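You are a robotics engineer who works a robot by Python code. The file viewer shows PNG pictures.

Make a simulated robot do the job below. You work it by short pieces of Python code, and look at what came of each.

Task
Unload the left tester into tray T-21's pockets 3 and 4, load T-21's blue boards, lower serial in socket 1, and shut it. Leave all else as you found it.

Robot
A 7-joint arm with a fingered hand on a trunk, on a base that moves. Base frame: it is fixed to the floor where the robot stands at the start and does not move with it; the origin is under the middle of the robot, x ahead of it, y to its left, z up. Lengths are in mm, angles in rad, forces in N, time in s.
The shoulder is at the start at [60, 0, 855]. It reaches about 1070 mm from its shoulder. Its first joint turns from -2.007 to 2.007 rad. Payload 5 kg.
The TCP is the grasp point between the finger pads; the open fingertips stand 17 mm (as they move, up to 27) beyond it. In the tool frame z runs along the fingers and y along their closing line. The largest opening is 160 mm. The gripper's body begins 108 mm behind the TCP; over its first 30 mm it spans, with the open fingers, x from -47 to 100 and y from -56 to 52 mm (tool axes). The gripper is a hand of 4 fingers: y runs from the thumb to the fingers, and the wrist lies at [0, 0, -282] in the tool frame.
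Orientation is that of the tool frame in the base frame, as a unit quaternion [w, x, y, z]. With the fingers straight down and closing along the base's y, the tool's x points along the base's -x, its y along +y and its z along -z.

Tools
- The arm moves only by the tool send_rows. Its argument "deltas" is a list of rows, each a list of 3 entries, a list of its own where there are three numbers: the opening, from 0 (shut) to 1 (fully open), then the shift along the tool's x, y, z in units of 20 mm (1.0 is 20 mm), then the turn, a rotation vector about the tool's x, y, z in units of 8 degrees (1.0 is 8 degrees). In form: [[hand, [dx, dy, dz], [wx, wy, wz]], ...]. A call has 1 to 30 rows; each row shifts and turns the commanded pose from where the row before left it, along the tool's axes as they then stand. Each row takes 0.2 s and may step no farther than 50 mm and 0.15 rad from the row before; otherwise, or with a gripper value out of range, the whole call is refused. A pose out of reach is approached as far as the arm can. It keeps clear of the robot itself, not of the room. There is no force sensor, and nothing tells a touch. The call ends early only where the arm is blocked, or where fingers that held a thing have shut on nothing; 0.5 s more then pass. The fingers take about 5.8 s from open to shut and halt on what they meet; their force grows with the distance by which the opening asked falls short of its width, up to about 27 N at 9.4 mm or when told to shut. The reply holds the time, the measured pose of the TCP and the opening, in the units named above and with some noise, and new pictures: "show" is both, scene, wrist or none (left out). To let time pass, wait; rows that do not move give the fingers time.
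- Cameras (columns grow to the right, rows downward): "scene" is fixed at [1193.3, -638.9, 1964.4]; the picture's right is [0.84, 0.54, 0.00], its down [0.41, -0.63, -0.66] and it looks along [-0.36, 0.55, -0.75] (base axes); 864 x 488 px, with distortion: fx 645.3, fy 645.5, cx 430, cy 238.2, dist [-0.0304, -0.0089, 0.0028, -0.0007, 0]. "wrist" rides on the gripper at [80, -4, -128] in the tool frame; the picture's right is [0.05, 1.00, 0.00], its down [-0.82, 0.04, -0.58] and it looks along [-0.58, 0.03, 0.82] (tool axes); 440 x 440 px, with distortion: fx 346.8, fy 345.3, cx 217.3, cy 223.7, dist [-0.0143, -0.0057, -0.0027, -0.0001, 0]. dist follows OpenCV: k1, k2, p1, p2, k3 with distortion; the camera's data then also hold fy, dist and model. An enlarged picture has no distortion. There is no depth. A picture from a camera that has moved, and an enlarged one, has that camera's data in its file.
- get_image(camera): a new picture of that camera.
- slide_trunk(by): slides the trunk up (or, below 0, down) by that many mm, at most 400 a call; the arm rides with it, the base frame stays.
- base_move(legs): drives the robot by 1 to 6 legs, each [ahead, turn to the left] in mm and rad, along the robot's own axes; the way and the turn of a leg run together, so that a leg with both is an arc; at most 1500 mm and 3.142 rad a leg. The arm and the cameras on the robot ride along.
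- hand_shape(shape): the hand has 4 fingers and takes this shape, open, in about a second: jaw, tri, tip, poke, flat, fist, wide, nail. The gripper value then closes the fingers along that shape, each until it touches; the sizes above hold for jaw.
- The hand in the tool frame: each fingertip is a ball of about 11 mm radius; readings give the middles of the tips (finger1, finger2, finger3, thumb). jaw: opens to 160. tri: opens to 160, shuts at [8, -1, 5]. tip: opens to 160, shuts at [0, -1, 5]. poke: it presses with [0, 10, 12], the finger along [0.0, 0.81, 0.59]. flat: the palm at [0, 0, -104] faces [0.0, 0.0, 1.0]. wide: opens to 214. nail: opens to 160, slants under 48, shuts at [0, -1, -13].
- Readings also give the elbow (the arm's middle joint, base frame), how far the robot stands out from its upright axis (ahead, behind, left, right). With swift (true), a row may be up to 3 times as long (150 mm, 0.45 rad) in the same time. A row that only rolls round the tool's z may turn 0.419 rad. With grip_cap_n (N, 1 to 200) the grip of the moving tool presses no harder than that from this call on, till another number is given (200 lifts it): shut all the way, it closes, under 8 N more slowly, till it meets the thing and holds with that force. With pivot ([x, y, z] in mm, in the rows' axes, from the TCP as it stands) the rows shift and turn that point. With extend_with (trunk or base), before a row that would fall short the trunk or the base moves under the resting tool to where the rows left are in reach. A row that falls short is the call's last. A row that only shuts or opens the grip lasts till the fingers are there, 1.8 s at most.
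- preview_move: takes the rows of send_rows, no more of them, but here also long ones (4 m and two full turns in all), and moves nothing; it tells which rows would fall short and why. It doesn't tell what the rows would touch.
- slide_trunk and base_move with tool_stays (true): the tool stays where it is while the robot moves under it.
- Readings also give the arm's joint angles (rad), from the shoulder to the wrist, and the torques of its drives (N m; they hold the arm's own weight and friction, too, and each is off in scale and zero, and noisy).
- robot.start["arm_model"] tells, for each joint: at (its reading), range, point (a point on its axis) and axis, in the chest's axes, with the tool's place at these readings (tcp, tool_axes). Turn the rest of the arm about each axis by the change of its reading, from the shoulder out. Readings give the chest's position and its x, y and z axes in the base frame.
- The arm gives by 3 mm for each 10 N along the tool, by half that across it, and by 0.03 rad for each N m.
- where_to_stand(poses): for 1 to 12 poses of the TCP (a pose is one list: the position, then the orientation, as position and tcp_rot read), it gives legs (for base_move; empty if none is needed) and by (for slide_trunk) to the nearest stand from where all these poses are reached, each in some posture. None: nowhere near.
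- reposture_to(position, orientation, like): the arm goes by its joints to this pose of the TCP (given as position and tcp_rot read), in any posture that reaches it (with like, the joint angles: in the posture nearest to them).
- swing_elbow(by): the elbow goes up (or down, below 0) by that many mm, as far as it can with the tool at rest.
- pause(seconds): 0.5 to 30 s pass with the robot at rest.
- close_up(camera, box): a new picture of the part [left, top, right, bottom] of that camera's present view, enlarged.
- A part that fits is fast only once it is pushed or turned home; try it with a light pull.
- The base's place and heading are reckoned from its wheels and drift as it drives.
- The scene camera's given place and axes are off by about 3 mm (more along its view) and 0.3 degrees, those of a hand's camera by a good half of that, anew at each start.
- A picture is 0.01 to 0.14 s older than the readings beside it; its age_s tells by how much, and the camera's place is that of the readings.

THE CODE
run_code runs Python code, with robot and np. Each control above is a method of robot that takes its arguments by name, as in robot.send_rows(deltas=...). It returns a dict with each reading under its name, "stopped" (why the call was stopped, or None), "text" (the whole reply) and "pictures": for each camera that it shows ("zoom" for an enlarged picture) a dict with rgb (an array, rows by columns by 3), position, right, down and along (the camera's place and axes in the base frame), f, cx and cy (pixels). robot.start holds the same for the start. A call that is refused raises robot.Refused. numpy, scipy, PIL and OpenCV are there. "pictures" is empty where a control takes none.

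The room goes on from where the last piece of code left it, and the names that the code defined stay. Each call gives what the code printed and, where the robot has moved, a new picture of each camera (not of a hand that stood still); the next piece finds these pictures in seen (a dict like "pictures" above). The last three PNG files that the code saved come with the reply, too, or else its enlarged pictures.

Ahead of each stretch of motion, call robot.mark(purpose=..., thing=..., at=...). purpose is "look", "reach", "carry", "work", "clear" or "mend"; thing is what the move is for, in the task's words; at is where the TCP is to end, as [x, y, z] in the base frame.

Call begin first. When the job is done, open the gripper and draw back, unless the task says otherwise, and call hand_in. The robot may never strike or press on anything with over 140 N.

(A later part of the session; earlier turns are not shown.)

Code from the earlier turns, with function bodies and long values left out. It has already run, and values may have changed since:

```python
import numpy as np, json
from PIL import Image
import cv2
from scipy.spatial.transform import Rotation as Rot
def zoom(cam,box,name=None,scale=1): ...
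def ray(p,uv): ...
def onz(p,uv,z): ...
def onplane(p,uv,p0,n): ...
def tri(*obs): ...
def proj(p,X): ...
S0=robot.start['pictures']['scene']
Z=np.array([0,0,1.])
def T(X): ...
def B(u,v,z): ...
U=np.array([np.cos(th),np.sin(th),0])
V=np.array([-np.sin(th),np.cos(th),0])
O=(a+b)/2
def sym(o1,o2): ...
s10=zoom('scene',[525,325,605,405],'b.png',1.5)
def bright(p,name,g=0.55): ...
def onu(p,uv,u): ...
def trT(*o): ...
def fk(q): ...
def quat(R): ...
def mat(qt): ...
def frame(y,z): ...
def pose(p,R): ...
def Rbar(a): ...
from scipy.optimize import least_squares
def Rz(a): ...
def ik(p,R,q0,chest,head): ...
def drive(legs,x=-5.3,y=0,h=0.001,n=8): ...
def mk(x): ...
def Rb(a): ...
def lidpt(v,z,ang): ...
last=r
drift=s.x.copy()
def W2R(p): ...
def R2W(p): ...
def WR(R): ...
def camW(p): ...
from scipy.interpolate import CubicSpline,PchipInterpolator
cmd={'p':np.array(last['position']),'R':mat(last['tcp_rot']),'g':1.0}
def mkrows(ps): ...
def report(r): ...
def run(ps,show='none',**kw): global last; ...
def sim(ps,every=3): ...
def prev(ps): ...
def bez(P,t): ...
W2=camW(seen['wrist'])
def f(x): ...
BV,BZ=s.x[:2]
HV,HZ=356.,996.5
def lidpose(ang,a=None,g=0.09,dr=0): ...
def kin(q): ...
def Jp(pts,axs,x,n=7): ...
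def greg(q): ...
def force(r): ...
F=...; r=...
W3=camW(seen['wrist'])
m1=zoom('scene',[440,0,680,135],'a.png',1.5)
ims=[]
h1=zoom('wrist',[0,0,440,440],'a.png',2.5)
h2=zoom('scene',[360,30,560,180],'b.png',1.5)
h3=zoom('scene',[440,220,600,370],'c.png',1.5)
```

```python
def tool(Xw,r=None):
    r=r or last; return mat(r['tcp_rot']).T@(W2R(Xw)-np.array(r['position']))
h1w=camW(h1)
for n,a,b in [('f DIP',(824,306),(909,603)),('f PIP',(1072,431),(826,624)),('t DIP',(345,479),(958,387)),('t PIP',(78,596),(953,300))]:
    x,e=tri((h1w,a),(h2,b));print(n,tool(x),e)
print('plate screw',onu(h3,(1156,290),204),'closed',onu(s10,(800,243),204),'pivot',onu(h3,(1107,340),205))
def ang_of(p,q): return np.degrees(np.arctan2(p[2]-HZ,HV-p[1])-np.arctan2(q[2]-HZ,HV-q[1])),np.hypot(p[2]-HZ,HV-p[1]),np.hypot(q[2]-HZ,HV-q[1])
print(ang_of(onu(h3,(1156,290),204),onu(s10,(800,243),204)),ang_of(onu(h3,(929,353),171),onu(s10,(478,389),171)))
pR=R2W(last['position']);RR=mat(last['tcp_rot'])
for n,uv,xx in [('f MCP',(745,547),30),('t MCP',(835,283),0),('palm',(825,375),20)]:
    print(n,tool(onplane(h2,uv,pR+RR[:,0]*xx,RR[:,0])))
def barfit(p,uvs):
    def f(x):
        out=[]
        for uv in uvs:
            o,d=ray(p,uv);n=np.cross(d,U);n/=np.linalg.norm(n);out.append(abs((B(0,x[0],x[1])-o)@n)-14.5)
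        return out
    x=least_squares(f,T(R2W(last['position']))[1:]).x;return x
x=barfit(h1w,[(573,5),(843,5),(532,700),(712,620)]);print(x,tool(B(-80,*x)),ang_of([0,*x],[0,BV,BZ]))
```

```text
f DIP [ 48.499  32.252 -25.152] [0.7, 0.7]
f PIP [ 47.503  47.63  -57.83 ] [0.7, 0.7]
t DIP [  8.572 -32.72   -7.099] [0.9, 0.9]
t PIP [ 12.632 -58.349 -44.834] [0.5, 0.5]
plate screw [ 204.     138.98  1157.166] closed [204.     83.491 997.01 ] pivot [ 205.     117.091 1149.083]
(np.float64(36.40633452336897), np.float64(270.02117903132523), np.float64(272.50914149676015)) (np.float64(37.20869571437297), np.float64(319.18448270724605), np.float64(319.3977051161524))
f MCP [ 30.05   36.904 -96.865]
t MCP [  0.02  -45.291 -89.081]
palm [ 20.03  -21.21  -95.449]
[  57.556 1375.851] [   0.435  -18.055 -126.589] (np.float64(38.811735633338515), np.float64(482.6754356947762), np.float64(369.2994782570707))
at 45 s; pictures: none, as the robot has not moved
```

```python
def shifted(p,dx):
    p=dict(p);p['position']=p['position']+RR[:,0]*dx;return p
x,e=tri((h1w,(824,306)),(shifted(h1w,30),(779,491)),(shifted(h1w,60),(738,638)));print(tool(x),e)
for xx in (40,42,44):
  for n,a,b,x0 in [('f DIP',(824,306),(909,603),xx),('f PIP',(1072,431),(826,624),xx),('t DIP',(345,479),(958,387),xx-29),('t PIP',(78,596),(953,300),xx-27)]:
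    print(n,tool(onplane(h1w,a,pR+RR[:,0]*x0,RR[:,0])),tool(onplane(h2,b,pR+RR[:,0]*x0,RR[:,0])))
def barfit(p,uvs):
    # uvs: left edge, right edge, alternating
    A=[];bb=[]
    for i,uv in enumerate(uvs):
        o,d=ray(p,uv);n=np.cross(d,U);n/=np.linalg.norm(n)
        if n@p['right']<0:n=-n
        A.append([n@V,n[2]]);bb.append((o-O)@n+(14.5 if i%2==0 else -14.5))
    return np.linalg.lstsq(np.array(A),np.array(bb),rcond=None)[0]
x=barfit(h1w,[(573,5),(843,5),(532,700),(712,620)]);print(x,tool(B(-80,*x)),ang_of([0,*x],[0,BV,BZ]))
print(onu(s10,(556,493),190),onu(h3,(1090,222),190),onu(h3,(960,430),190))
```

```text
[ 44.609  36.658 -13.91 ] [0.3, 0.4, 0.6]
f DIP [40.014 41.701 -0.319] [ 40.015  34.295 -10.355]
f PIP [ 40.035  59.642 -40.455] [ 40.034  50.056 -47.294]
t DIP [ 10.993 -31.933  -9.498] [ 10.994 -33.349 -12.458]
t PIP [ 12.998 -58.469 -44.495] [ 12.999 -58.36  -46.288]
f DIP [42.015 39.518 -6.503] [ 42.016  33.702 -13.637]
f PIP [ 42.036  56.595 -44.706] [ 42.036  49.406 -50.442]
t DIP [ 12.995 -31.13  -12.879] [ 12.995 -33.679 -15.569]
t PIP [ 15.    -56.868 -46.953] [ 15.    -58.605 -49.293]
f DIP [ 44.017  37.336 -12.687] [ 44.017  33.109 -16.92 ]
f PIP [ 44.036  53.548 -48.957] [ 44.037  48.756 -53.59 ]
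t DIP [ 14.997 -30.326 -16.26 ] [ 14.996 -34.009 -18.68 ]
t PIP [ 17.001 -55.267 -49.411] [ 17.001 -58.849 -52.297]
[ 120.776 1281.214] [  0.116  14.548 -17.549] (np.float64(37.442019072834896), np.float64(369.31341704332664), np.float64(369.2994782570707))
[190.     48.624 918.959] [ 190.     109.557 1200.846] [ 190.      72.258 1120.57 ]
at 45 s; pictures: none, as the robot has not moved
```

```python
def cage(lid,a,by,bz,g=0.09,u=-80):
    R=Rb(a);b=B(u,*lidpt(BV,BZ,lid));return (W2R(b-R@np.array([0,by,bz])),WR(R),g)
b0=cmd['R'].T@(W2R(B(-80,*lidpt(BV,BZ,37.4)))-cmd['p']);print(b0)
K=np.array([[0,37.4,40,b0[1],b0[2]],[4,38.5,27,27,-46],[7,39.3,14,23,-68],[10,40.2,2,15,-85],[13,41,-7,14,-87]])
I=PchipInterpolator(K[:,0],K[:,1:])
ps=[cage(*I(i)) for i in range(1,14)]
sim(ps+[cage(l,-7+(l-41)*0.3,14,-87) for l in range(45,91,5)]);prev(ps)
r=run(ps);force(r)
```

```text
[  0.     16.409 -13.397]
0 tcp [ -80.  152. 1286.] wrist [ -79.  -69. 1457.] elbow [-441.   29. 1582.] [ 0.01  0.48 -0.39  1.55  0.48  1.85  0.48] 0.0
3 tcp [ -80.  179. 1289.] wrist [ -79.  -68. 1418.] elbow [-431.   14. 1576.] [ 0.1   0.51 -0.26  1.59  0.6   1.86  0.42] 0.0
6 tcp [ -80.  202. 1295.] wrist [ -79.  -68. 1364.] elbow [-414.   -1. 1562.] [ 0.19  0.56 -0.14  1.64  0.71  1.94  0.29] 0.0
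9 tcp [ -80.  220. 1304.] wrist [ -79.  -58. 1315.] elbow [-396.  -13. 1547.] [ 0.25  0.63 -0.04  1.67  0.8   2.03  0.16] 0.0
12 tcp [ -80.  224. 1320.] wrist [ -79.  -52. 1287.] elbow [-385.  -24. 1535.] [0.29 0.67 0.03 1.68 0.83 2.13 0.06] 0.0
15 tcp [ -80.  304. 1357.] wrist [ -79.   26. 1345.] elbow [-410.   20. 1560.] [ 0.12  0.57 -0.01  1.67  1.    1.94  0.27] 0.0
18 tcp [ -80.  398. 1374.] wrist [ -79.  120. 1384.] elbow [-424.   59. 1567.] [-0.05  0.54 -0.03  1.61  1.14  1.69  0.47] 0.0
21 tcp [ -80.  495. 1367.] wrist [ -79.  219. 1398.] elbow [-421.  100. 1556.] [-0.21  0.59 -0.02  1.49  1.24  1.45  0.65] 0.0
22 tcp [ -80.  527. 1359.] wrist [ -79.  252. 1397.] elbow [-417.  114. 1548.] [-0.26  0.62 -0.02  1.44  1.26  1.38  0.7 ] 0.0
every row is in reach
fingertips at the last pose, as now bent (base frame): [[910.0, 223.0, 1302.0], [882.0, 233.0, 1302.0], [854.0, 242.0, 1302.0], [880.0, 226.0, 1340.0]]
n 13 max step 10.624459464069167 0.07860552076922127
t 48.3 stopped None T [ -79.4  222.8 1317.7] err tool [ 0.6  1.9 -1. ] rot err [ 0.    -0.    -0.003] w 15.0
  tips [[29.6, 17.5, 5.6], [-0.1, 18.2, 6.3], [-29.7, 17.7, 6.8], [-0.5, -20.4, 4.4]] 
  q [0.199, 0.675, -0.091, 1.679, 0.824, 2.225, 0.002] tau [-1.27, -22.54, 1.25, -11.36, 1.87, 1.72, 0.05] elbow [-384.   -5. 1536.] chest 1255.6
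  force by hand (u,v,z) [3.9 3.7 2.7] tool [ 3.9 -2.2  3.9]
at 48 s; pictures: scene, wrist
```

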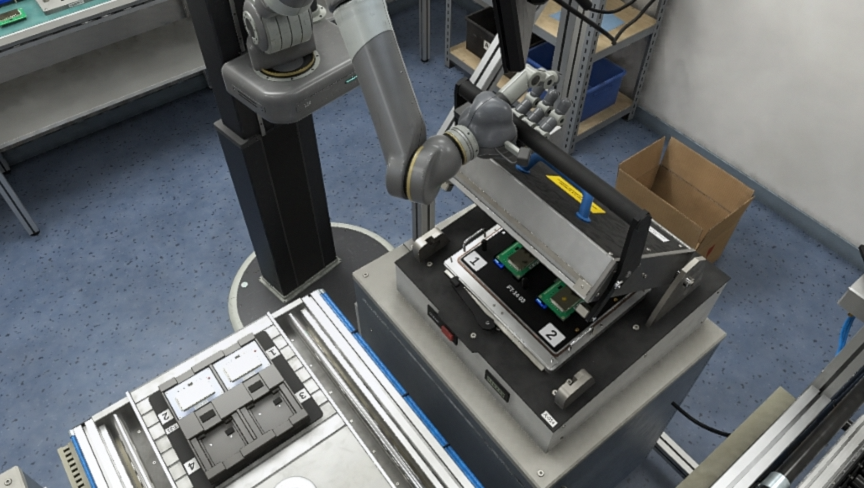

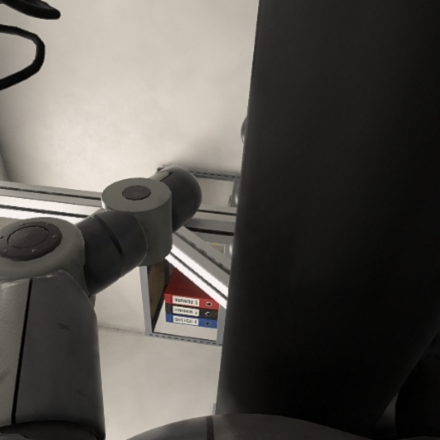

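```python
W4=camW(seen['wrist'])
print(trT((W4,(55,14)),(m1,(932,232))))
print(trT((W4,(39,52)),(m1,(900,70))))
c1=zoom('wrist',[0,0,240,240],'a.png',2)
k2=zoom('scene',[560,190,720,330],'b.png',1.5);bright(k2,'b.png',0.7)
print(T(W4['position']))
for u in (-100,-50,0,50,100):
    P=onplane(S0,(513,76),B(u,0,0),U);print(np.round(T(P)),[np.round(proj(W4,P+w*(-0.67*U+0.74*V))[0]).tolist() for w in (250,350,450)])
```

```text
(array([ -18.9,  287.2, 1412.4]), [2.6, 2.6])
(array([ -47.4,  305.1, 1440.7]), [9.7, 9.7])
[   1.508   95.103 1305.434]
[-100.  152. 1363.] [[176.0, 297.0], [189.0, 290.0], [198.0, 286.0]]
[ -50.  100. 1412.] [[104.0, 293.0], [138.0, 287.0], [158.0, 283.0]]
[   0.   48. 1462.] [[-12.0, 288.0], [64.0, 282.0], [104.0, 279.0]]
[  50.   -4. 1511.] [[-217.0, 275.0], [-47.0, 274.0], [31.0, 272.0]]
[ 100.  -56. 1561.] [[-231.0, 229.0], [-227.0, 258.0], [-75.0, 263.0]]
at 48 s; pictures: a.png, b.png
```

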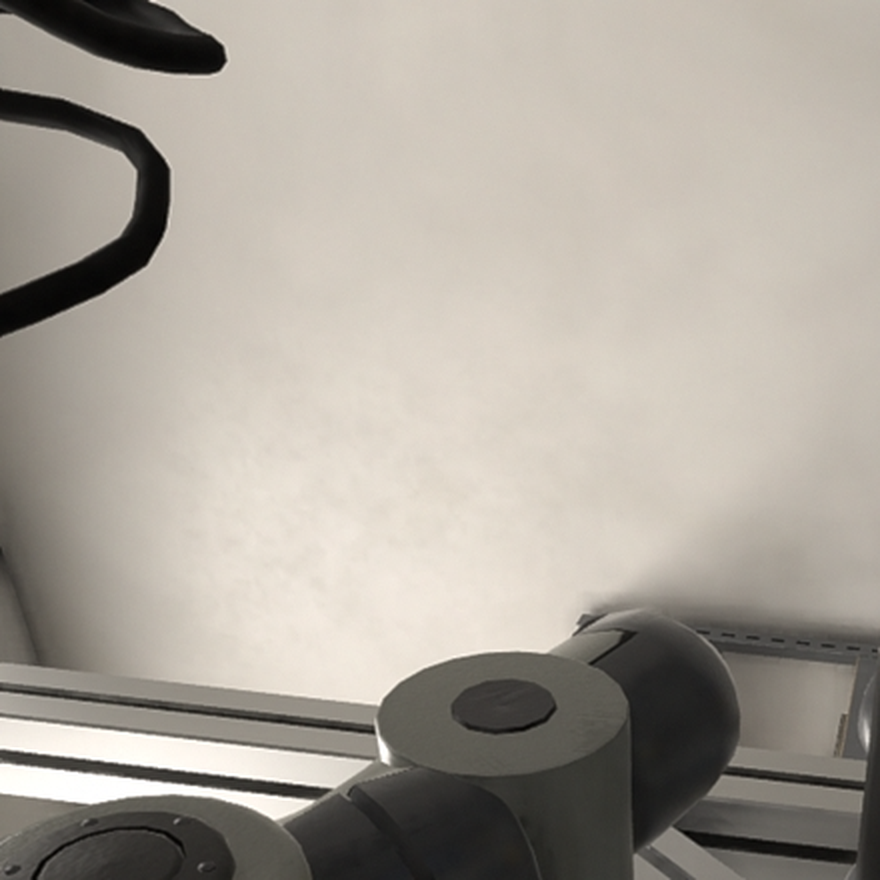

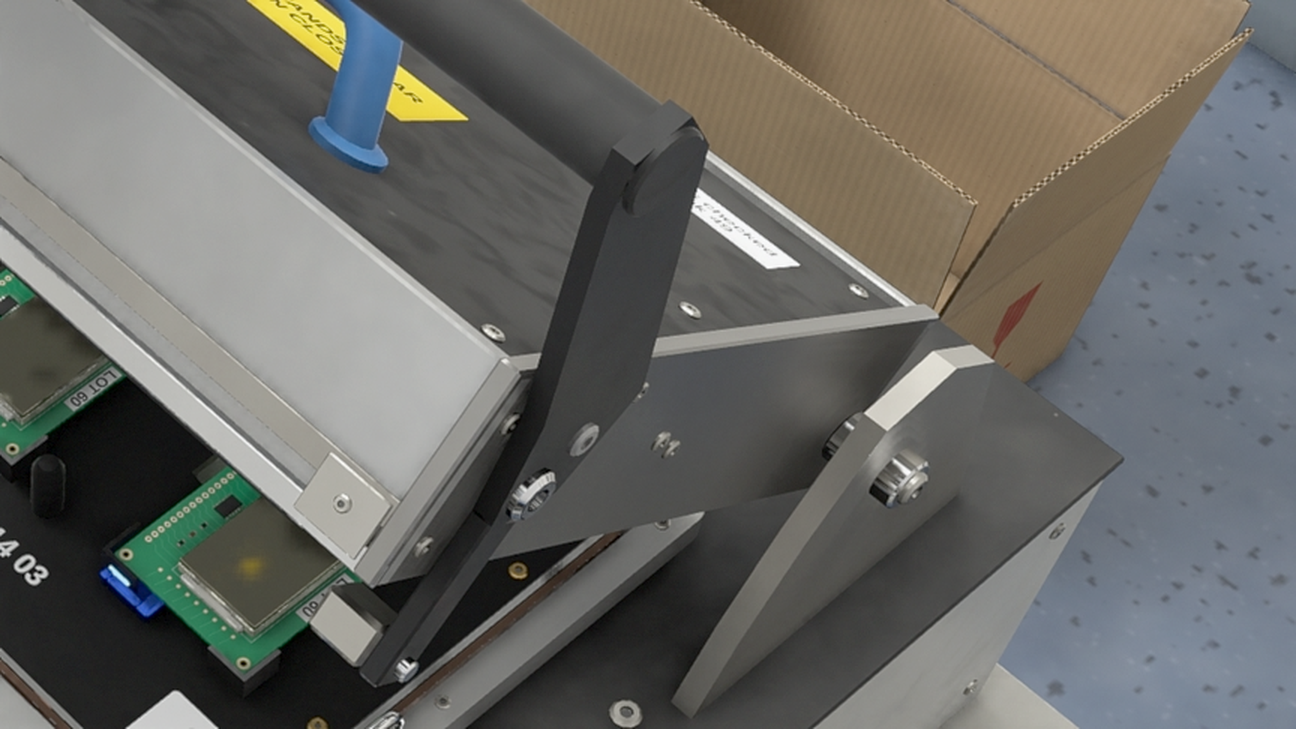

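```python
print(ang_of(onu(k2,(585,439),204),onu(s10,(800,243),204)),ang_of(onu(k2,(342,503),171),onu(s10,(478,389),171)))
def aof(l): return -7+(l-41)*0.3
ls=[42,44,46.5,49,51.5,54,56.5,58.5,60]
ps=[cage(l,aof(l),14,-87,u=-80-45*min(1,(l-41)/17)) for l in ls]
r=run(ps);F=force(r)
k2=zoom('scene',[560,130,740,330],'b.png',1.5);bright(k2,'b.png',0.7)
```

```text
(np.float64(38.75273716863676), np.float64(270.05278702688145), np.float64(272.50914149676015)) (np.float64(39.47044039901152), np.float64(318.9452283367452), np.float64(319.3977051161524))
t 50.6 stopped None T [-123.9  335.1 1363.8] err tool [1.1 1.8 0.4] rot err [ 0.004 -0.001  0.003] w 15.4
  tips [[29.6, 17.5, 5.6], [0.4, 18.3, 5.9], [-30.5, 17.5, 5.6], [-0.5, -20.4, 4.4]] 
  q [-0.075, 0.473, -0.182, 1.81, 1.065, 1.941, 0.239] tau [-0.44, -21.16, -0.12, -12.33, 2.04, 1.67, 0.08] elbow [-448.   55. 1578.] chest 1254.3
  force by hand (u,v,z) [2.9 2.5 3.4] tool [ 2.9 -3.3  2.6]
at 51 s; pictures: scene, wrist, b.png
```

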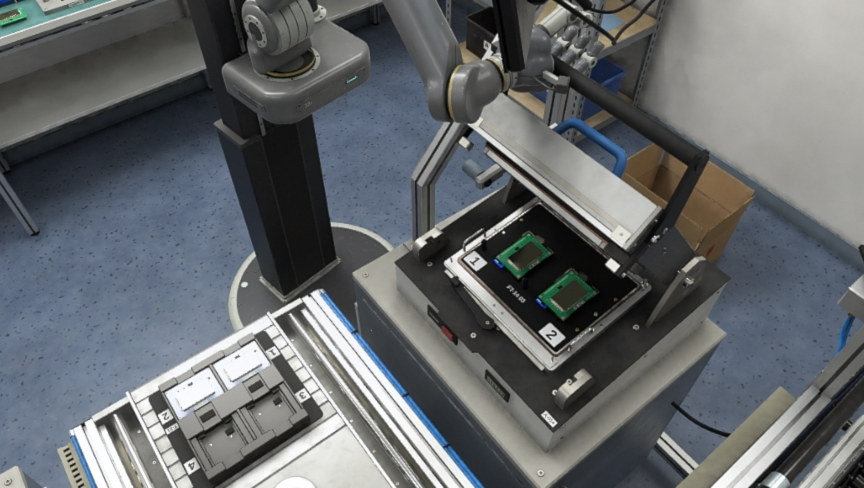

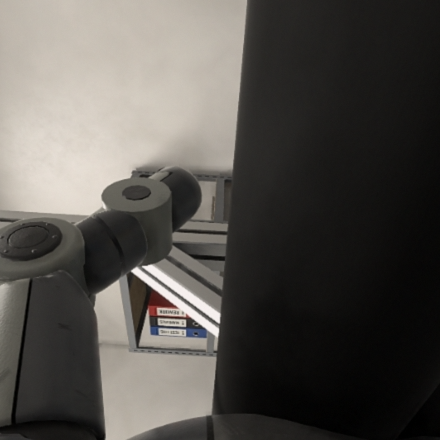

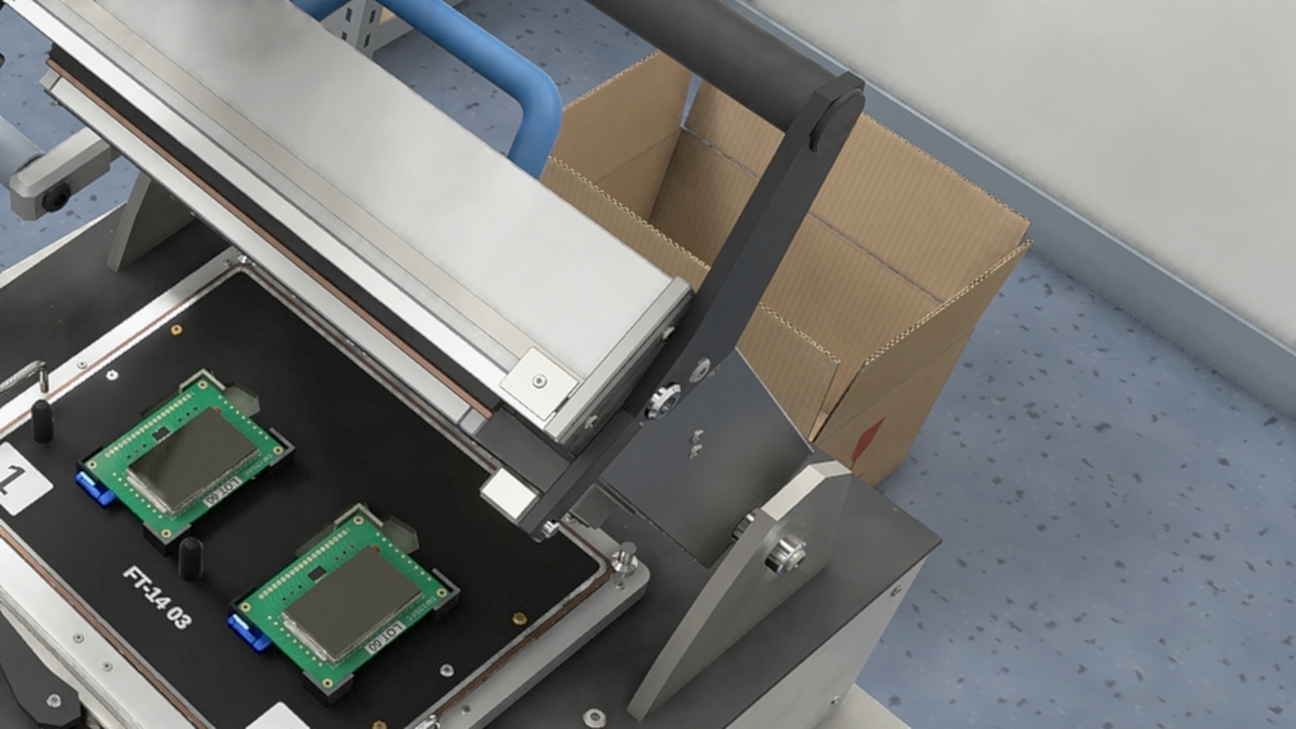

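```python
print(ang_of(onu(k2,(539,381),171),onu(s10,(478,389),171)))
l=60
while l<86:
    ps=[cage(x,aof(x),14,-87,u=-125) for x in (l+1.25,l+2.5)];l+=2.5
    print('lid cmd',l);r=run(ps);F=force(r)
    e=(mat(r['tcp_rot']).T@(np.array(r['position'])-cmd['p']))
    if r['stopped'] or F@V>9 or e[2]<-3 or np.linalg.norm(F)>13: break
k2=zoom('scene',[560,100,780,330],'b.png',1.5);bright(k2,'b.png',0.7)
```

```text
(np.float64(58.05949723637909), np.float64(318.2500759282142), np.float64(319.3977051161524))
lid cmd 62.5
t 51.5 stopped None T [-123.4  352.5 1367. ] err tool [1.6 1.9 2.1] rot err [ 0.005 -0.001  0.004] w 14.1
  tips [[30.6, 17.0, 6.3], [-0.9, 16.8, 6.3], [-29.6, 17.5, 7.3], [-0.5, -20.4, 4.4]] 
  q [-0.106, 0.464, -0.185, 1.803, 1.098, 1.895, 0.279] tau [-0.63, -20.1, 0.96, -11.91, 1.75, 1.73, 0.11] elbow [-452.   58. 1581.] chest 1254.3
  force by hand (u,v,z) [1.7 3.1 2.6] tool [ 1.7 -2.6  3.2]
lid cmd 65.0
t 52.4 stopped None T [-124.6  366.4 1369. ] err tool [0.4 2.4 0.2] rot err [ 0.003 -0.004  0.001] w 15.2
  tips [[30.0, 18.9, 5.4], [0.1, 18.2, 6.3], [-30.5, 16.6, 5.7], [-0.5, -20.4, 4.4]] 
  q [-0.136, 0.461, -0.187, 1.789, 1.126, 1.848, 0.318] tau [-0.29, -20.68, 0.13, -11.82, 1.97, 1.36, 0.01] elbow [-456.   64. 1586.] chest 1254.3
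  force by hand (u,v,z) [2.7 2.7 2.3] tool [ 2.7 -2.3  2.7]
lid cmd 67.5
t 53.3 stopped None T [-122.9  380.9 1372.1] err tool [ 2.1  1.2 -1.3] rot err [ 0.004 -0.003 -0.001] w 14.3
  tips [[30.0, 18.9, 5.4], [-0.3, 17.8, 6.5], [-30.2, 18.9, 7.4], [-0.5, -20.4, 4.4]] 
  q [-0.166, 0.457, -0.187, 1.775, 1.152, 1.801, 0.354] tau [0.0, -20.2, -0.05, -12.13, 2.01, 1.42, -0.05] elbow [-457.   69. 1586.] chest 1254.3
  force by hand (u,v,z) [3.1 2.6 2.2] tool [ 3.1 -2.2  2.5]
lid cmd 70.0
t 54.1 stopped None T [-124.2  397.3 1372.8] err tool [ 0.8  1.6 -1. ] rot err [ 0.005 -0.001  0.   ] w 15.2
  tips [[30.0, 18.9, 5.4], [-0.3, 17.8, 6.5], [-29.3, 18.9, 6.0], [-0.5, -20.4, 4.4]] 
  q [-0.192, 0.459, -0.185, 1.763, 1.178, 1.761, 0.384] tau [-0.76, -19.65, -0.01, -11.93, 1.62, 1.23, 0.14] elbow [-458.   78. 1584.] chest 1254.3
  force by hand (u,v,z) [2.5 3.2 1.1] tool [ 2.5 -1.2  3.2]
lid cmd 72.5
t 54.9 stopped None T [-124.6  413.6 1373.3] err tool [ 0.4  1.6 -0.8] rot err [ 0.001 -0.002  0.001] w 14.1
  tips [[29.7, 16.9, 6.0], [-0.3, 17.8, 6.5], [-29.6, 18.3, 6.9], [-0.5, -20.4, 4.4]] 
  q [-0.222, 0.457, -0.185, 1.749, 1.203, 1.71, 0.424] tau [-1.22, -20.46, 0.51, -12.15, 1.78, 1.22, 0.03] elbow [-462.   77. 1585.] chest 1254.3
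  force by hand (u,v,z) [2.3 4.1 1.6] tool [ 2.3 -1.8  4.1]
lid cmd 75.0
t 55.6 stopped None T [-123.   422.6 1372.5] err tool [ 2.   2.6 -8. ] rot err [ 0.006  0.001 -0.003] w 15.8
  tips [[29.7, 18.2, 5.9], [0.4, 18.6, 5.6], [-30.2, 17.1, 5.5], [-0.5, -20.4, 4.4]] 
  q [-0.241, 0.463, -0.183, 1.735, 1.218, 1.679, 0.443] tau [-6.56, -20.68, 3.93, -14.76, 2.71, 1.41, 0.06] elbow [-457.   87. 1583.] chest 1254.8
  force by hand (u,v,z) [ 5.7 16.   3.3] tool [ 5.7 -4.1 15.8]
at 56 s; pictures: scene, wrist, b.png
```

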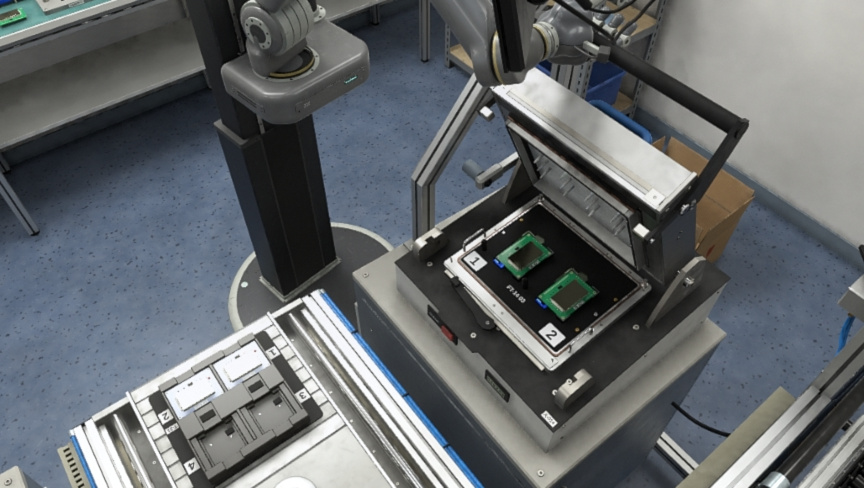

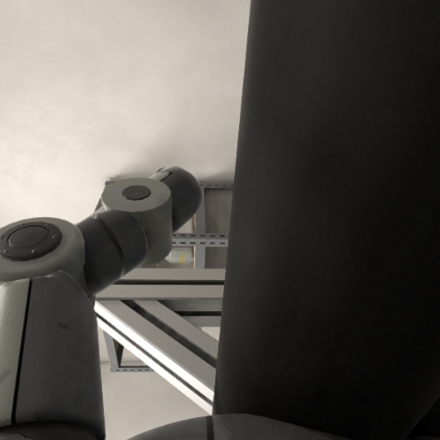

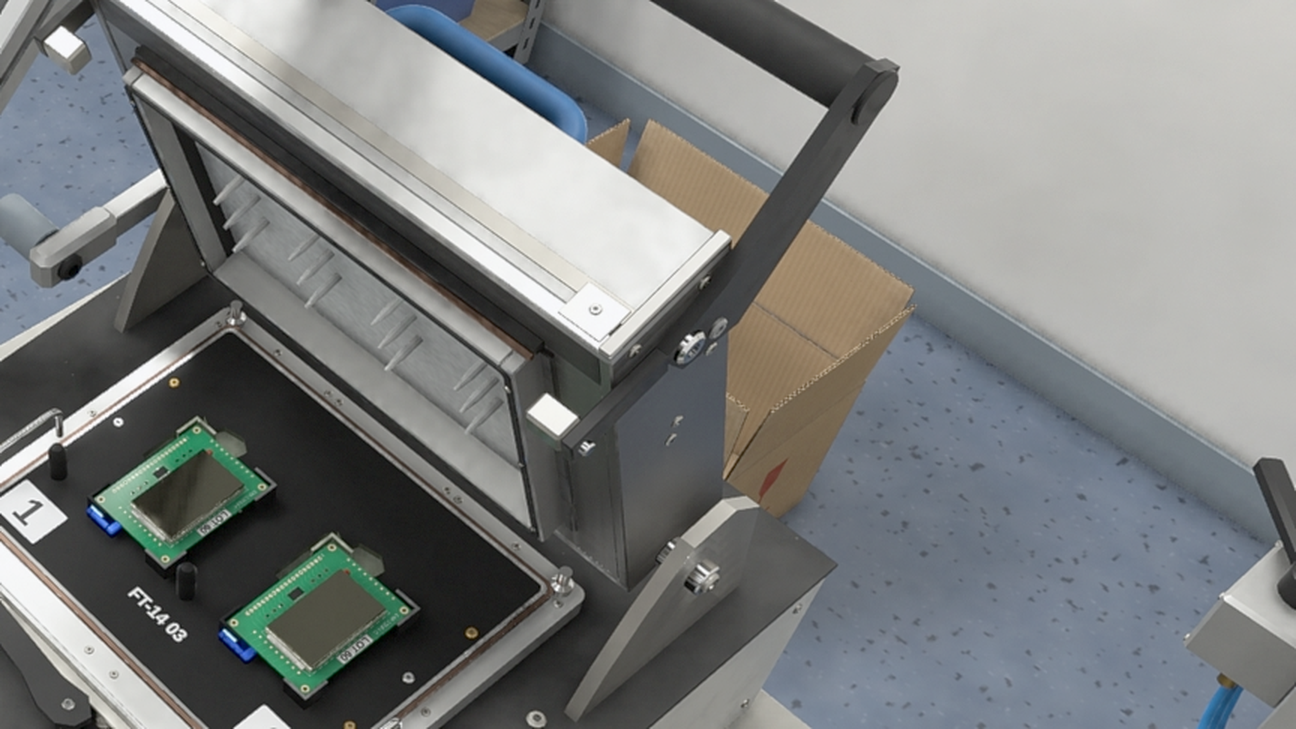

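```python
print(ang_of(onu(k2,(595,309),171),onu(s10,(478,389),171)))
pa=cmd['p'].copy();Ra=cmd['R'].copy();P_open=pa.copy();R_open=Ra.copy()
robot.mark(purpose='clear',thing='left tester lid',at=[float(x) for x in pa-Ra[:,2]*300])
r=run([(pa-Ra[:,2]*d+Ra[:,1]*y,Ra,0.09) for d,y in ((10,1),(25,4),(42,8),(55,10))]);force(r)
k3=zoom('scene',[560,100,780,330],'b.png',1.5);bright(k3,'b.png',0.7)
k4=zoom('scene',[485,222,615,330],'a.png',1.5);bright(k4,'a.png',0.6)
```

```text
(np.float64(71.58737276135312), np.float64(318.15247712407165), np.float64(319.3977051161524))
t 56.9 stopped None T [-123.7  376.1 1365.7] err tool [1.3 2.  0.9] rot err [ 0.002 -0.004 -0.002] w 14.3
  tips [[29.7, 18.2, 5.9], [0.0, 17.6, 7.7], [-30.2, 18.5, 7.7], [-0.5, -20.4, 4.4]] 
  q [-0.157, 0.447, -0.19, 1.777, 1.122, 1.778, 0.374] tau [0.08, -19.17, 0.31, -11.83, 1.7, 1.28, 0.04] elbow [-460.   67. 1586.] chest 1255.0
  force by hand (u,v,z) [2.7 2.6 1.1] tool [ 2.7 -1.3  2.6]
at 57 s; pictures: scene, wrist, b.png, a.png
```

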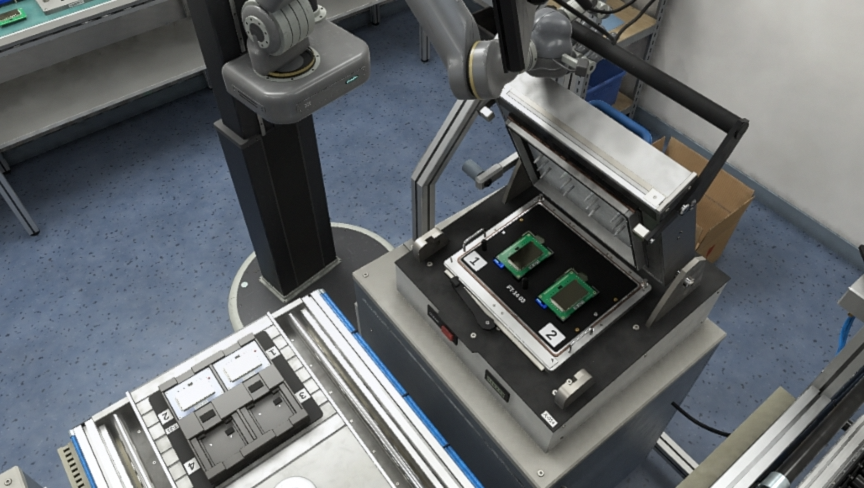

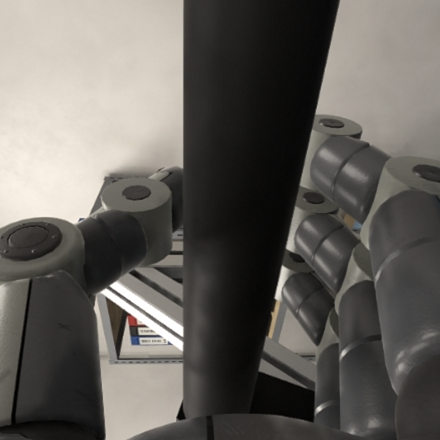

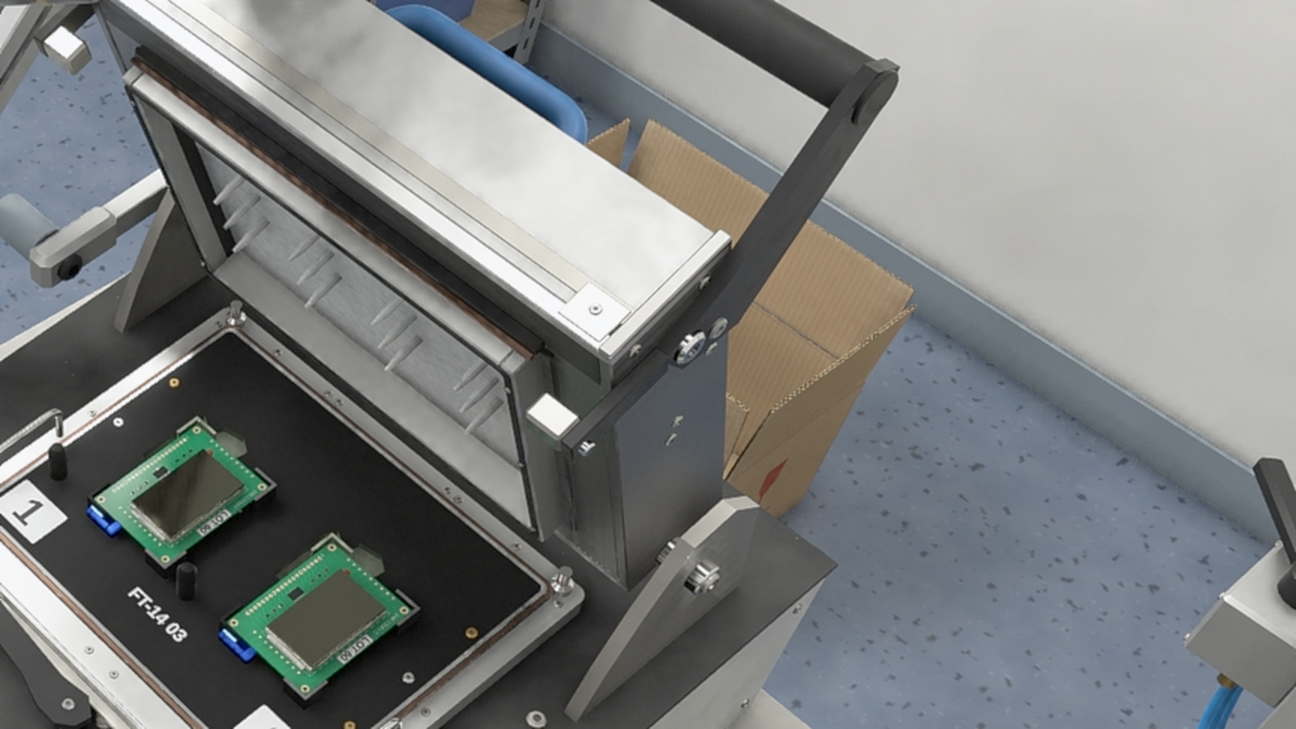

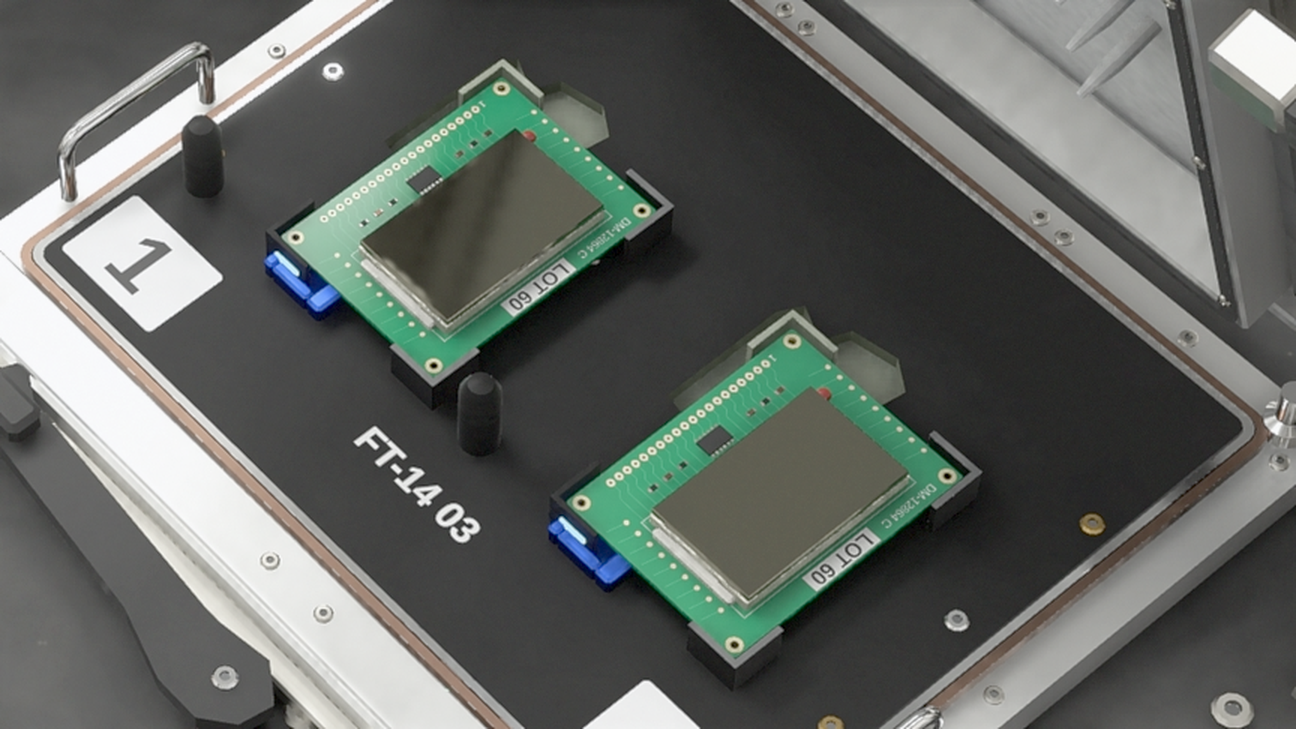

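```python
H1=[(501,88),(642,210),(433,365),(295,238)];H2=[(792,341),(946,476),(734,644),(581,503)]
HL=np.array([[-31.6,43.1,0],[31.6,43.1,0],[31.6,-43.1,0],[-31.6,-43.1,0]])
MT=np.c_[U,V,Z]
def f(x):
    R=MT@Rot.from_rotvec([x[0],0,0]).as_matrix();c=B(0,x[1],x[2])
    a=(HL@Rz(x[5]).T+[x[3],x[7],0])@R.T+c;b=(HL@Rz(x[6]).T+[x[4],-x[7],0])@R.T+c
    return np.r_[(proj(k4,a)-H1).ravel(),(proj(k4,b)-H2).ravel()]
s=least_squares(f,[0.12,190,920,-60,60,0,0,0]);print(s.x,np.abs(s.fun).max())
print(sym((k4,H1[0]),(k4,H2[1])),sym((k4,H1[3]),(k4,H2[2])))
print('hood front corner',sym((k3,(124,80)),(k3,(508,376))),'hood rear',sym((k3,(207,268)),(k3,(540,540))))
print('lid front bottom',onu(k3,(610,360),190),onu(k3,(730,240),190))
print('tab',sym((k3,(43,42)),(k3,(556,436))),sym((k3,(68,59)),(k3,(528,411))))
print('post',onz(k4,(480,445),900),)
```

```text
[  0.131 198.329 924.424 -55.95   71.788  -0.     -0.001   0.103] 0.6832589045772011
(array([ 96.953, 252.286, 913.865]), 0.2) (array([ 96.907, 165.55 , 902.396]), 0.1)
hood front corner (array([ 146.074,  192.554, 1217.141]), 1.1) hood rear (array([ 146.592,  293.174, 1006.51 ]), 1.1)
lid front bottom [ 190.     199.108 1260.321] [ 190.     272.293 1296.978]
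tab (array([ 192.216,  170.027, 1227.597]), 0.3) (array([ 172.609,  172.629, 1226.4  ]), 0.1)
post [927.118 133.194 900.   ]
at 57 s; pictures: none, as the robot has not moved
```

```python
tilt=np.radians(7.5);N=Z*np.cos(tilt)-V*np.sin(tilt);VD=V*np.cos(tilt)+Z*np.sin(tilt)
def Rh(a,roll): return Rb(a)@Rz(np.radians(roll))
def keypath(K,n=None):
    # rows of t,u,v,z,a,roll,g
    K=np.array(K,float);I=PchipInterpolator(K[:,0],K[:,1:])
    return [(W2R(B(*k[:3])),WR(Rh(k[3],k[4])),k[5]) for k in I(np.arange(1,int(K[-1,0])+1))]
def curkey():
    R=Rz(-drift[3])@cmd['R'];z=R[:,2];a=np.degrees(np.arctan2(-z[2],z@V));ro=np.degrees(Rot.from_matrix(Rb(a).T@R).as_rotvec()[2])
    return [0,*T(R2W(cmd['p'])),a,ro,cmd['g']]
LIDP=np.array([(192,1217),(199,1260),(272,1297),(410,1000),(293,1006)],np.float32)
def clear(ps,nail=False):
    out=[]
    for p,R,g in ps:
        w=g*80+11
        S=[((0,w,6),11),((0,-w,4),11),((0,-52-g*50,-47),14),((0,0,-282),80),((0,0,-200),38),((85,-4,-128),25)]+[((x,y,-135),25) for x in(-25,25) for y in(-33,30)]+[((x,50+g*50,-52),10) for x in(-30,30)]+[((x,w,6),11) for x in(-30,30) if not nail]
        if nail: S+=[((x,124,-30),12) for x in(-30,30)]
        d=[-cv2.pointPolygonTest(LIDP,tuple(float(a) for a in T(R2W(p+R@np.array(c)))[1:]),True)-r for c,r in S]
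        out.append((round(min(d)),int(np.argmin(d))))
    print(out)
k0=curkey();print(np.round(k0,1),lidpt(BV,BZ,71.6))
ps1=keypath([k0,[3,-125,366,1360,7,0,0.2],[6,-125,340,1361,12,0,0.31],[8,-125,300,1370,15,0,0.33],[10,-122,230,1362,17,0,0.39],[12,-116,160,1335,20,0,0.45],[14,-110,120,1305,24,4,0.5]])
clear(ps1)
ps2=keypath([[0,-110,120,1305,24,4,1],[7,-85,95,1175,48,45,0.76],[14,-60,130,1065,63,82,0.52],[20,-52,170,995,67,90,0.31]])
clear(ps2,True)
ps3=[(W2R(B(u,v,z)),WR(Rh(a,90)),0.3) for u,v,z,a in [(-52,205,915,67),(75,205,915,67),(75,200,945,67),(0,0,1000,70),(-80,-200,930,72),(-118,-380,830,74.5),(-118,-482,830,74.5),(-237,-482,830,74.5)]]
clear(ps3,True);sim(ps1+ps2,4);sim(ps2[-1:]+ps3,1)
```

```text
[   0.  -125.   375.3 1367.8    3.2   -0.     0.1] (np.float64(321.21586200508733), np.float64(1364.157678261852))
[(33, 7), (32, 10), (26, 10), (19, 10), (9, 10), (1, 10), (12, 10), (28, 10), (21, 0), (31, 0), (37, 0), (46, 0), (65, 12), (81, 12)]
[(97, 1), (75, 1), (57, 1), (45, 1), (44, 1), (43, 1), (47, 1), (58, 1), (69, 1), (75, 2), (82, 2), (89, 2), (80, 6), (74, 6), (70, 6), (68, 6), (66, 6), (64, 6), (62, 6), (57, 3)]
[(26, 3), (26, 3), (23, 3), (205, 6), (400, 3), (578, 3), (678, 3), (678, 3)]
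0 tcp [-125.  374. 1364.] wrist [-124.   96. 1386.] elbow [-462.   65. 1588.] [-0.15  0.44 -0.18  1.78  1.11  1.76  0.4 ] 0.0
4 tcp [-125.  351. 1360.] wrist [-124.   78. 1412.] elbow [-473.   52. 1596.] [-0.1   0.4  -0.16  1.76  1.01  1.7   0.48] 0.0
8 tcp [-124.  267. 1368.] wrist [-123.    0. 1446.] elbow [-484.   24. 1604.] [ 0.05  0.35 -0.16  1.73  0.79  1.81  0.49] 0.0
12 tcp [-113.  137. 1320.] wrist [-112. -121. 1427.] elbow [-457.  -19. 1589.] [ 0.28  0.44 -0.15  1.66  0.52  1.98  0.35] 0.0
16 tcp [ -99.  102. 1247.] wrist [ -98. -123. 1412.] elbow [-439.  -12. 1578.] [ 0.22  0.49 -0.22  1.63  0.44  1.81  0.77] 0.0
20 tcp [ -85.   95. 1175.] wrist [ -84.  -90. 1386.] elbow [-421.    8. 1566.] [ 0.12  0.55 -0.28  1.62  0.42  1.59  1.29] 0.0
24 tcp [ -69.  111. 1109.] wrist [ -68.  -35. 1349.] elbow [-401.   38. 1549.] [ 0.    0.62 -0.32  1.62  0.43  1.38  1.85] 0.0
28 tcp [ -58.  136. 1052.] wrist [ -57.   16. 1306.] elbow [-382.   62. 1527.] [-0.07  0.7  -0.3   1.6   0.44  1.21  2.22] 0.0
32 tcp [ -53.  163. 1005.] wrist [ -52.   56. 1265.] elbow [-364.   76. 1506.] [-0.1   0.77 -0.25  1.58  0.46  1.08  2.42] 0.0
33 tcp [-52. 170. 995.] wrist [ -51.   64. 1255.] elbow [-361.   77. 1501.] [-0.1   0.79 -0.23  1.58  0.46  1.06  2.44] 0.0
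0 tcp [-52. 170. 995.] wrist [ -51.   64. 1255.] elbow [-371.  199. 1443.] [-0.52  1.   -0.89  1.58  0.84  1.46  2.07] 0.0
1 tcp [-52. 205. 915.] wrist [ -51.   99. 1175.] elbow [-355.  211. 1401.] [-0.51  1.11 -0.78  1.54  0.97  1.32  2.1 ] 0.0
2 tcp [ 75. 205. 915.] wrist [  76.   99. 1175.] elbow [-293.  143. 1309.] [-0.27  1.36 -0.77  0.87  0.81  1.51  2.36] 0.0
3 tcp [ 75. 200. 945.] wrist [  76.   94. 1205.] elbow [-296.  138. 1332.] [-0.25  1.29 -0.73  0.9   0.74  1.52  2.36] 0.0
4 tcp [   0.    0. 1000.] wrist [   1.  -93. 1266.] elbow [-315.   75. 1433.] [-0.11  1.02 -0.72  1.32  0.57  1.5   2.02] 0.0
5 tcp [ -80. -200.  930.] wrist [ -79. -283. 1199.] elbow [-302.  -35. 1411.] [ 0.22  1.08 -0.66  1.39  0.54  1.41  1.72] 0.0
6 tcp [-118. -380.  830.] wrist [-117. -452. 1103.] elbow [-313. -170. 1297.] [ 0.58  1.38 -0.61  0.98  0.48  1.44  1.62] 0.0
7 tcp [-118. -482.  830.] wrist [-124. -546. 1105.] elbow [-392. -265. 1181.] [ 0.91  1.68 -0.58  0.2   0.22  1.79  1.68] 8.1
8 tcp [-237. -482.  830.] wrist [-236. -554. 1103.] elbow [-370. -247. 1313.] [ 0.84  1.33 -0.5   1.02  0.33  1.4   1.47] 0.0
at 57 s; pictures: none, as the robot has not moved
```

```python
ps1=keypath([k0,[3,-125,362,1357,12,0,0.18],[6,-125,338,1361,21,0,0.28],[8,-125,300,1376,22,0,0.29],[10,-122,230,1366,22,0,0.37],[12,-116,160,1335,22,0,0.44],[14,-110,120,1305,24,4,0.5]])
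clear(ps1);sim(ps1,2)
for dz in (0,60,110):
    pp=[ps1[-1],ps2[6],ps2[-1]]+[(W2R(B(u,v,z+dz)),WR(Rh(a,90)),0.3) for u,v,z,a in [(78,205,915,70.5),(0,0,1000,72),(-80,-200,930,75),(-117,-484,850,78),(-117,-484,825,78)]]
    print(dz,robot.preview_move(deltas=mkrows(pp))['text'])
```

```text
[(35, 10), (27, 10), (20, 10), (13, 10), (10, 10), (14, 10), (28, 10), (39, 0), (30, 0), (38, 0), (41, 0), (48, 0), (65, 12), (81, 12)]
0 tcp [-125.  372. 1362.] wrist [-124.   95. 1393.] elbow [-465.   64. 1590.] [-0.16  0.43 -0.19  1.77  1.09  1.74  0.42] 0.0
2 tcp [-125.  362. 1357.] wrist [-124.   90. 1417.] elbow [-475.   60. 1596.] [-0.15  0.4  -0.19  1.75  1.02  1.67  0.51] 0.0
4 tcp [-125.  348. 1359.] wrist [-124.   85. 1452.] elbow [-487.   54. 1603.] [-0.14  0.36 -0.19  1.71  0.91  1.61  0.64] 0.0
6 tcp [-125.  322. 1369.] wrist [-124.   64. 1474.] elbow [-495.   44. 1608.] [-0.09  0.33 -0.18  1.69  0.82  1.64  0.68] 0.0
8 tcp [-124.  268. 1373.] wrist [-123.   10. 1480.] elbow [-496.   27. 1610.] [ 0.02  0.32 -0.17  1.69  0.72  1.75  0.61] 0.0
10 tcp [-119.  193. 1352.] wrist [-118.  -65. 1459.] elbow [-480.    3. 1602.] [ 0.17  0.37 -0.16  1.68  0.6   1.89  0.46] 0.0
12 tcp [-113.  137. 1320.] wrist [-112. -120. 1429.] elbow [-459.  -19. 1589.] [ 0.28  0.43 -0.14  1.66  0.51  1.97  0.36] 0.0
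13 tcp [-110.  120. 1305.] wrist [-109. -134. 1421.] elbow [-451.  -25. 1585.] [ 0.3   0.46 -0.15  1.64  0.48  1.97  0.39] 0.0
0 every row is in reach
fingertips at the last pose, as now bent (base frame): [[579.0, -451.0, 814.0], [589.0, -423.0, 819.0], [599.0, -395.0, 825.0], [625.0, -436.0, 822.0]]
60 every row is in reach
fingertips at the last pose, as now bent (base frame): [[579.0, -451.0, 874.0], [589.0, -423.0, 879.0], [599.0, -395.0, 885.0], [625.0, -436.0, 882.0]]
110 every row is in reach
fingertips at the last pose, as now bent (base frame): [[579.0, -451.0, 924.0], [589.0, -423.0, 929.0], [599.0, -395.0, 935.0], [625.0, -436.0, 932.0]]
at 57 s; pictures: scene, wrist
```

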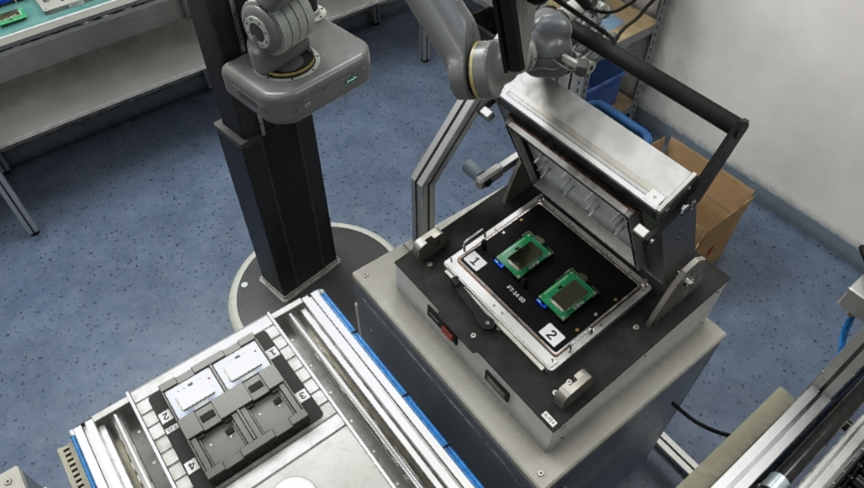

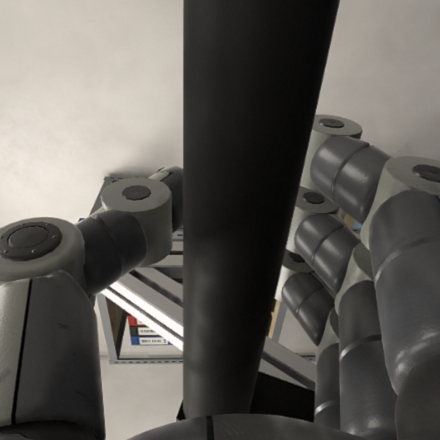

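```python
robot.mark(purpose='clear',thing='left tester lid',at=[float(x) for x in ps1[-1][0]])
r=run(ps1);force(r)
assert not r['stopped']
robot.mark(purpose='reach',thing='green board in socket 1',at=[float(x) for x in W2R(B(-52,203,920))])
r=robot.hand_shape(shape='nail');last=r;report(r)
```

```text
t 60.1 stopped None T [-109.2  120.1 1303.3] err tool [0.9 1.4 0.8] rot err [ 0.001 -0.002 -0.006] w 78.7
  tips [[29.7, 50.0, 6.8], [-0.1, 50.1, 7.1], [-29.7, 49.2, 7.2], [0.2, -51.4, 4.1]] 
  q [0.15, 0.48, -0.349, 1.646, 0.494, 2.066, 0.3] tau [0.01, -19.55, -0.95, -11.51, 1.54, 1.05, 0.19] elbow [-442.    4. 1580.] chest 1255.4
  force by hand (u,v,z) [3.  1.4 0.2] tool [ 2.9 -0.9  1.2]
t 61.0 stopped None T [-109.2  120.4 1303.4] err tool [0.9 1.2 1. ] rot err [-0.001 -0.002 -0.006] w 159.0
  tips [[30.3, 118.9, -9.5], [-0.8, 89.8, 7.6], [-30.4, 120.3, -11.7], [0.3, -88.1, 6.5]] 
  q [0.148, 0.478, -0.349, 1.646, 0.496, 2.065, 0.302] tau [0.29, -19.02, -0.96, -11.48, 1.63, 1.18, 0.11] elbow [-443.   -0. 1582.] chest 1255.4
at 61 s; pictures: scene, wrist
```

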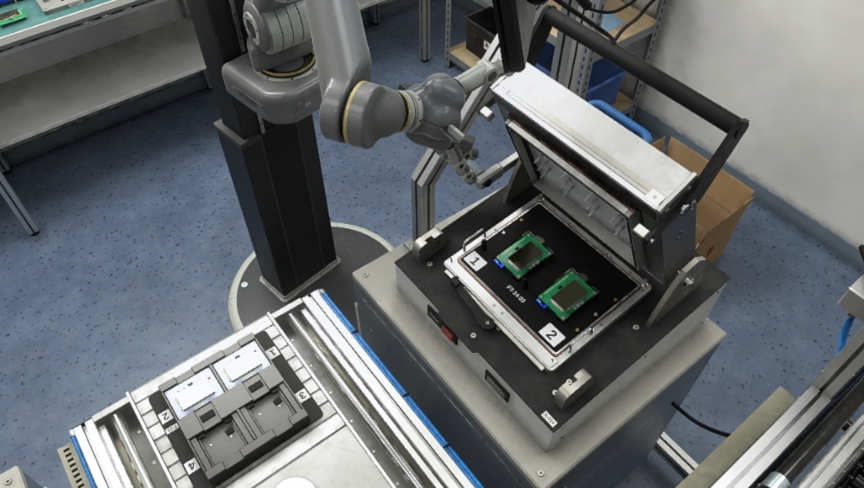

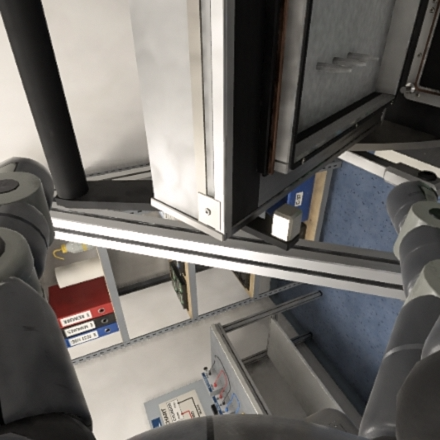

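```python
W5=camW(seen['wrist'])
zc=last['chest position'][2]
r=robot.slide_trunk(by=-100);last=r;cmd['p']=cmd['p']+[0,0,-100];cmd['g']=1.0;report(r)
k0=curkey()
ps2=keypath([k0,[7,-88,105,1120,50,42,0.76],[14,-63,140,1040,66,80,0.52],[21,-51,176,985,70.5,90,0.3]])
clear(ps2,True);sim(ps2,5)
r=run(ps2);force(r)
```

```text
t 62.8 stopped None T [-108.8  119.3 1202.5] err tool [1.4 2.5 0.4] rot err [-0.001 -0.002 -0.006] w 160.2
  tips [[30.8, 123.5, -14.8], [0.4, 90.7, 6.5], [-29.6, 125.2, -15.9], [0.4, -92.8, 4.4]] 
  q [0.136, 0.482, -0.367, 1.646, 0.496, 2.073, 0.293] tau [0.19, -19.09, -0.86, -11.35, 1.65, 1.12, 0.02] elbow [-441.    2. 1482.] chest 1155.6
[(29, 1), (27, 1), (24, 1), (26, 1), (35, 1), (46, 1), (54, 2), (62, 2), (69, 2), (77, 2), (81, 6), (73, 6), (67, 6), (64, 6), (62, 6), (61, 6), (59, 6), (57, 6), (49, 3), (41, 3), (34, 3)]
0 tcp [-107.  115. 1193.] wrist [-106. -129. 1328.] elbow [-443.    5. 1482.] [ 0.12  0.48 -0.38  1.63  0.47  2.02  0.44] 0.0
5 tcp [ -91.  105. 1132.] wrist [ -90.  -83. 1339.] elbow [-442.   25. 1481.] [ 0.02  0.48 -0.4   1.6   0.39  1.72  1.14] 0.0
10 tcp [ -73.  121. 1072.] wrist [ -72.  -12. 1319.] elbow [-430.   54. 1471.] [-0.1   0.53 -0.4   1.58  0.33  1.47  1.89] 0.0
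15 tcp [ -59.  150. 1022.] wrist [ -58.   48. 1284.] elbow [-413.   75. 1454.] [-0.15  0.6  -0.34  1.55  0.29  1.31  2.37] 0.0
20 tcp [-51. 176. 985.] wrist [ -50.   86. 1252.] elbow [-398.   82. 1439.] [-0.15  0.65 -0.26  1.53  0.26  1.2   2.58] 0.0
t 67.4 stopped None T [-50.1 176.5 982. ] err tool [ 0.5 -0.9  3. ] rot err [ 0.001  0.004 -0.002] w 50.4
  tips [[30.0, 124.1, -13.8], [-0.2, 34.2, -11.6], [-30.1, 121.7, -12.4], [1.1, -38.0, -11.8]] 
  q [-0.571, 0.855, -0.927, 1.536, 0.625, 1.501, 2.22] tau [0.67, -21.58, -6.68, -9.08, 0.81, 0.28, 0.17] elbow [-403.  191. 1392.] chest 1155.2
  force by hand (u,v,z) [ 1.1  1.1 -0.2] tool [-1.  -1.1  0.5]
at 67 s; pictures: scene, wrist
```

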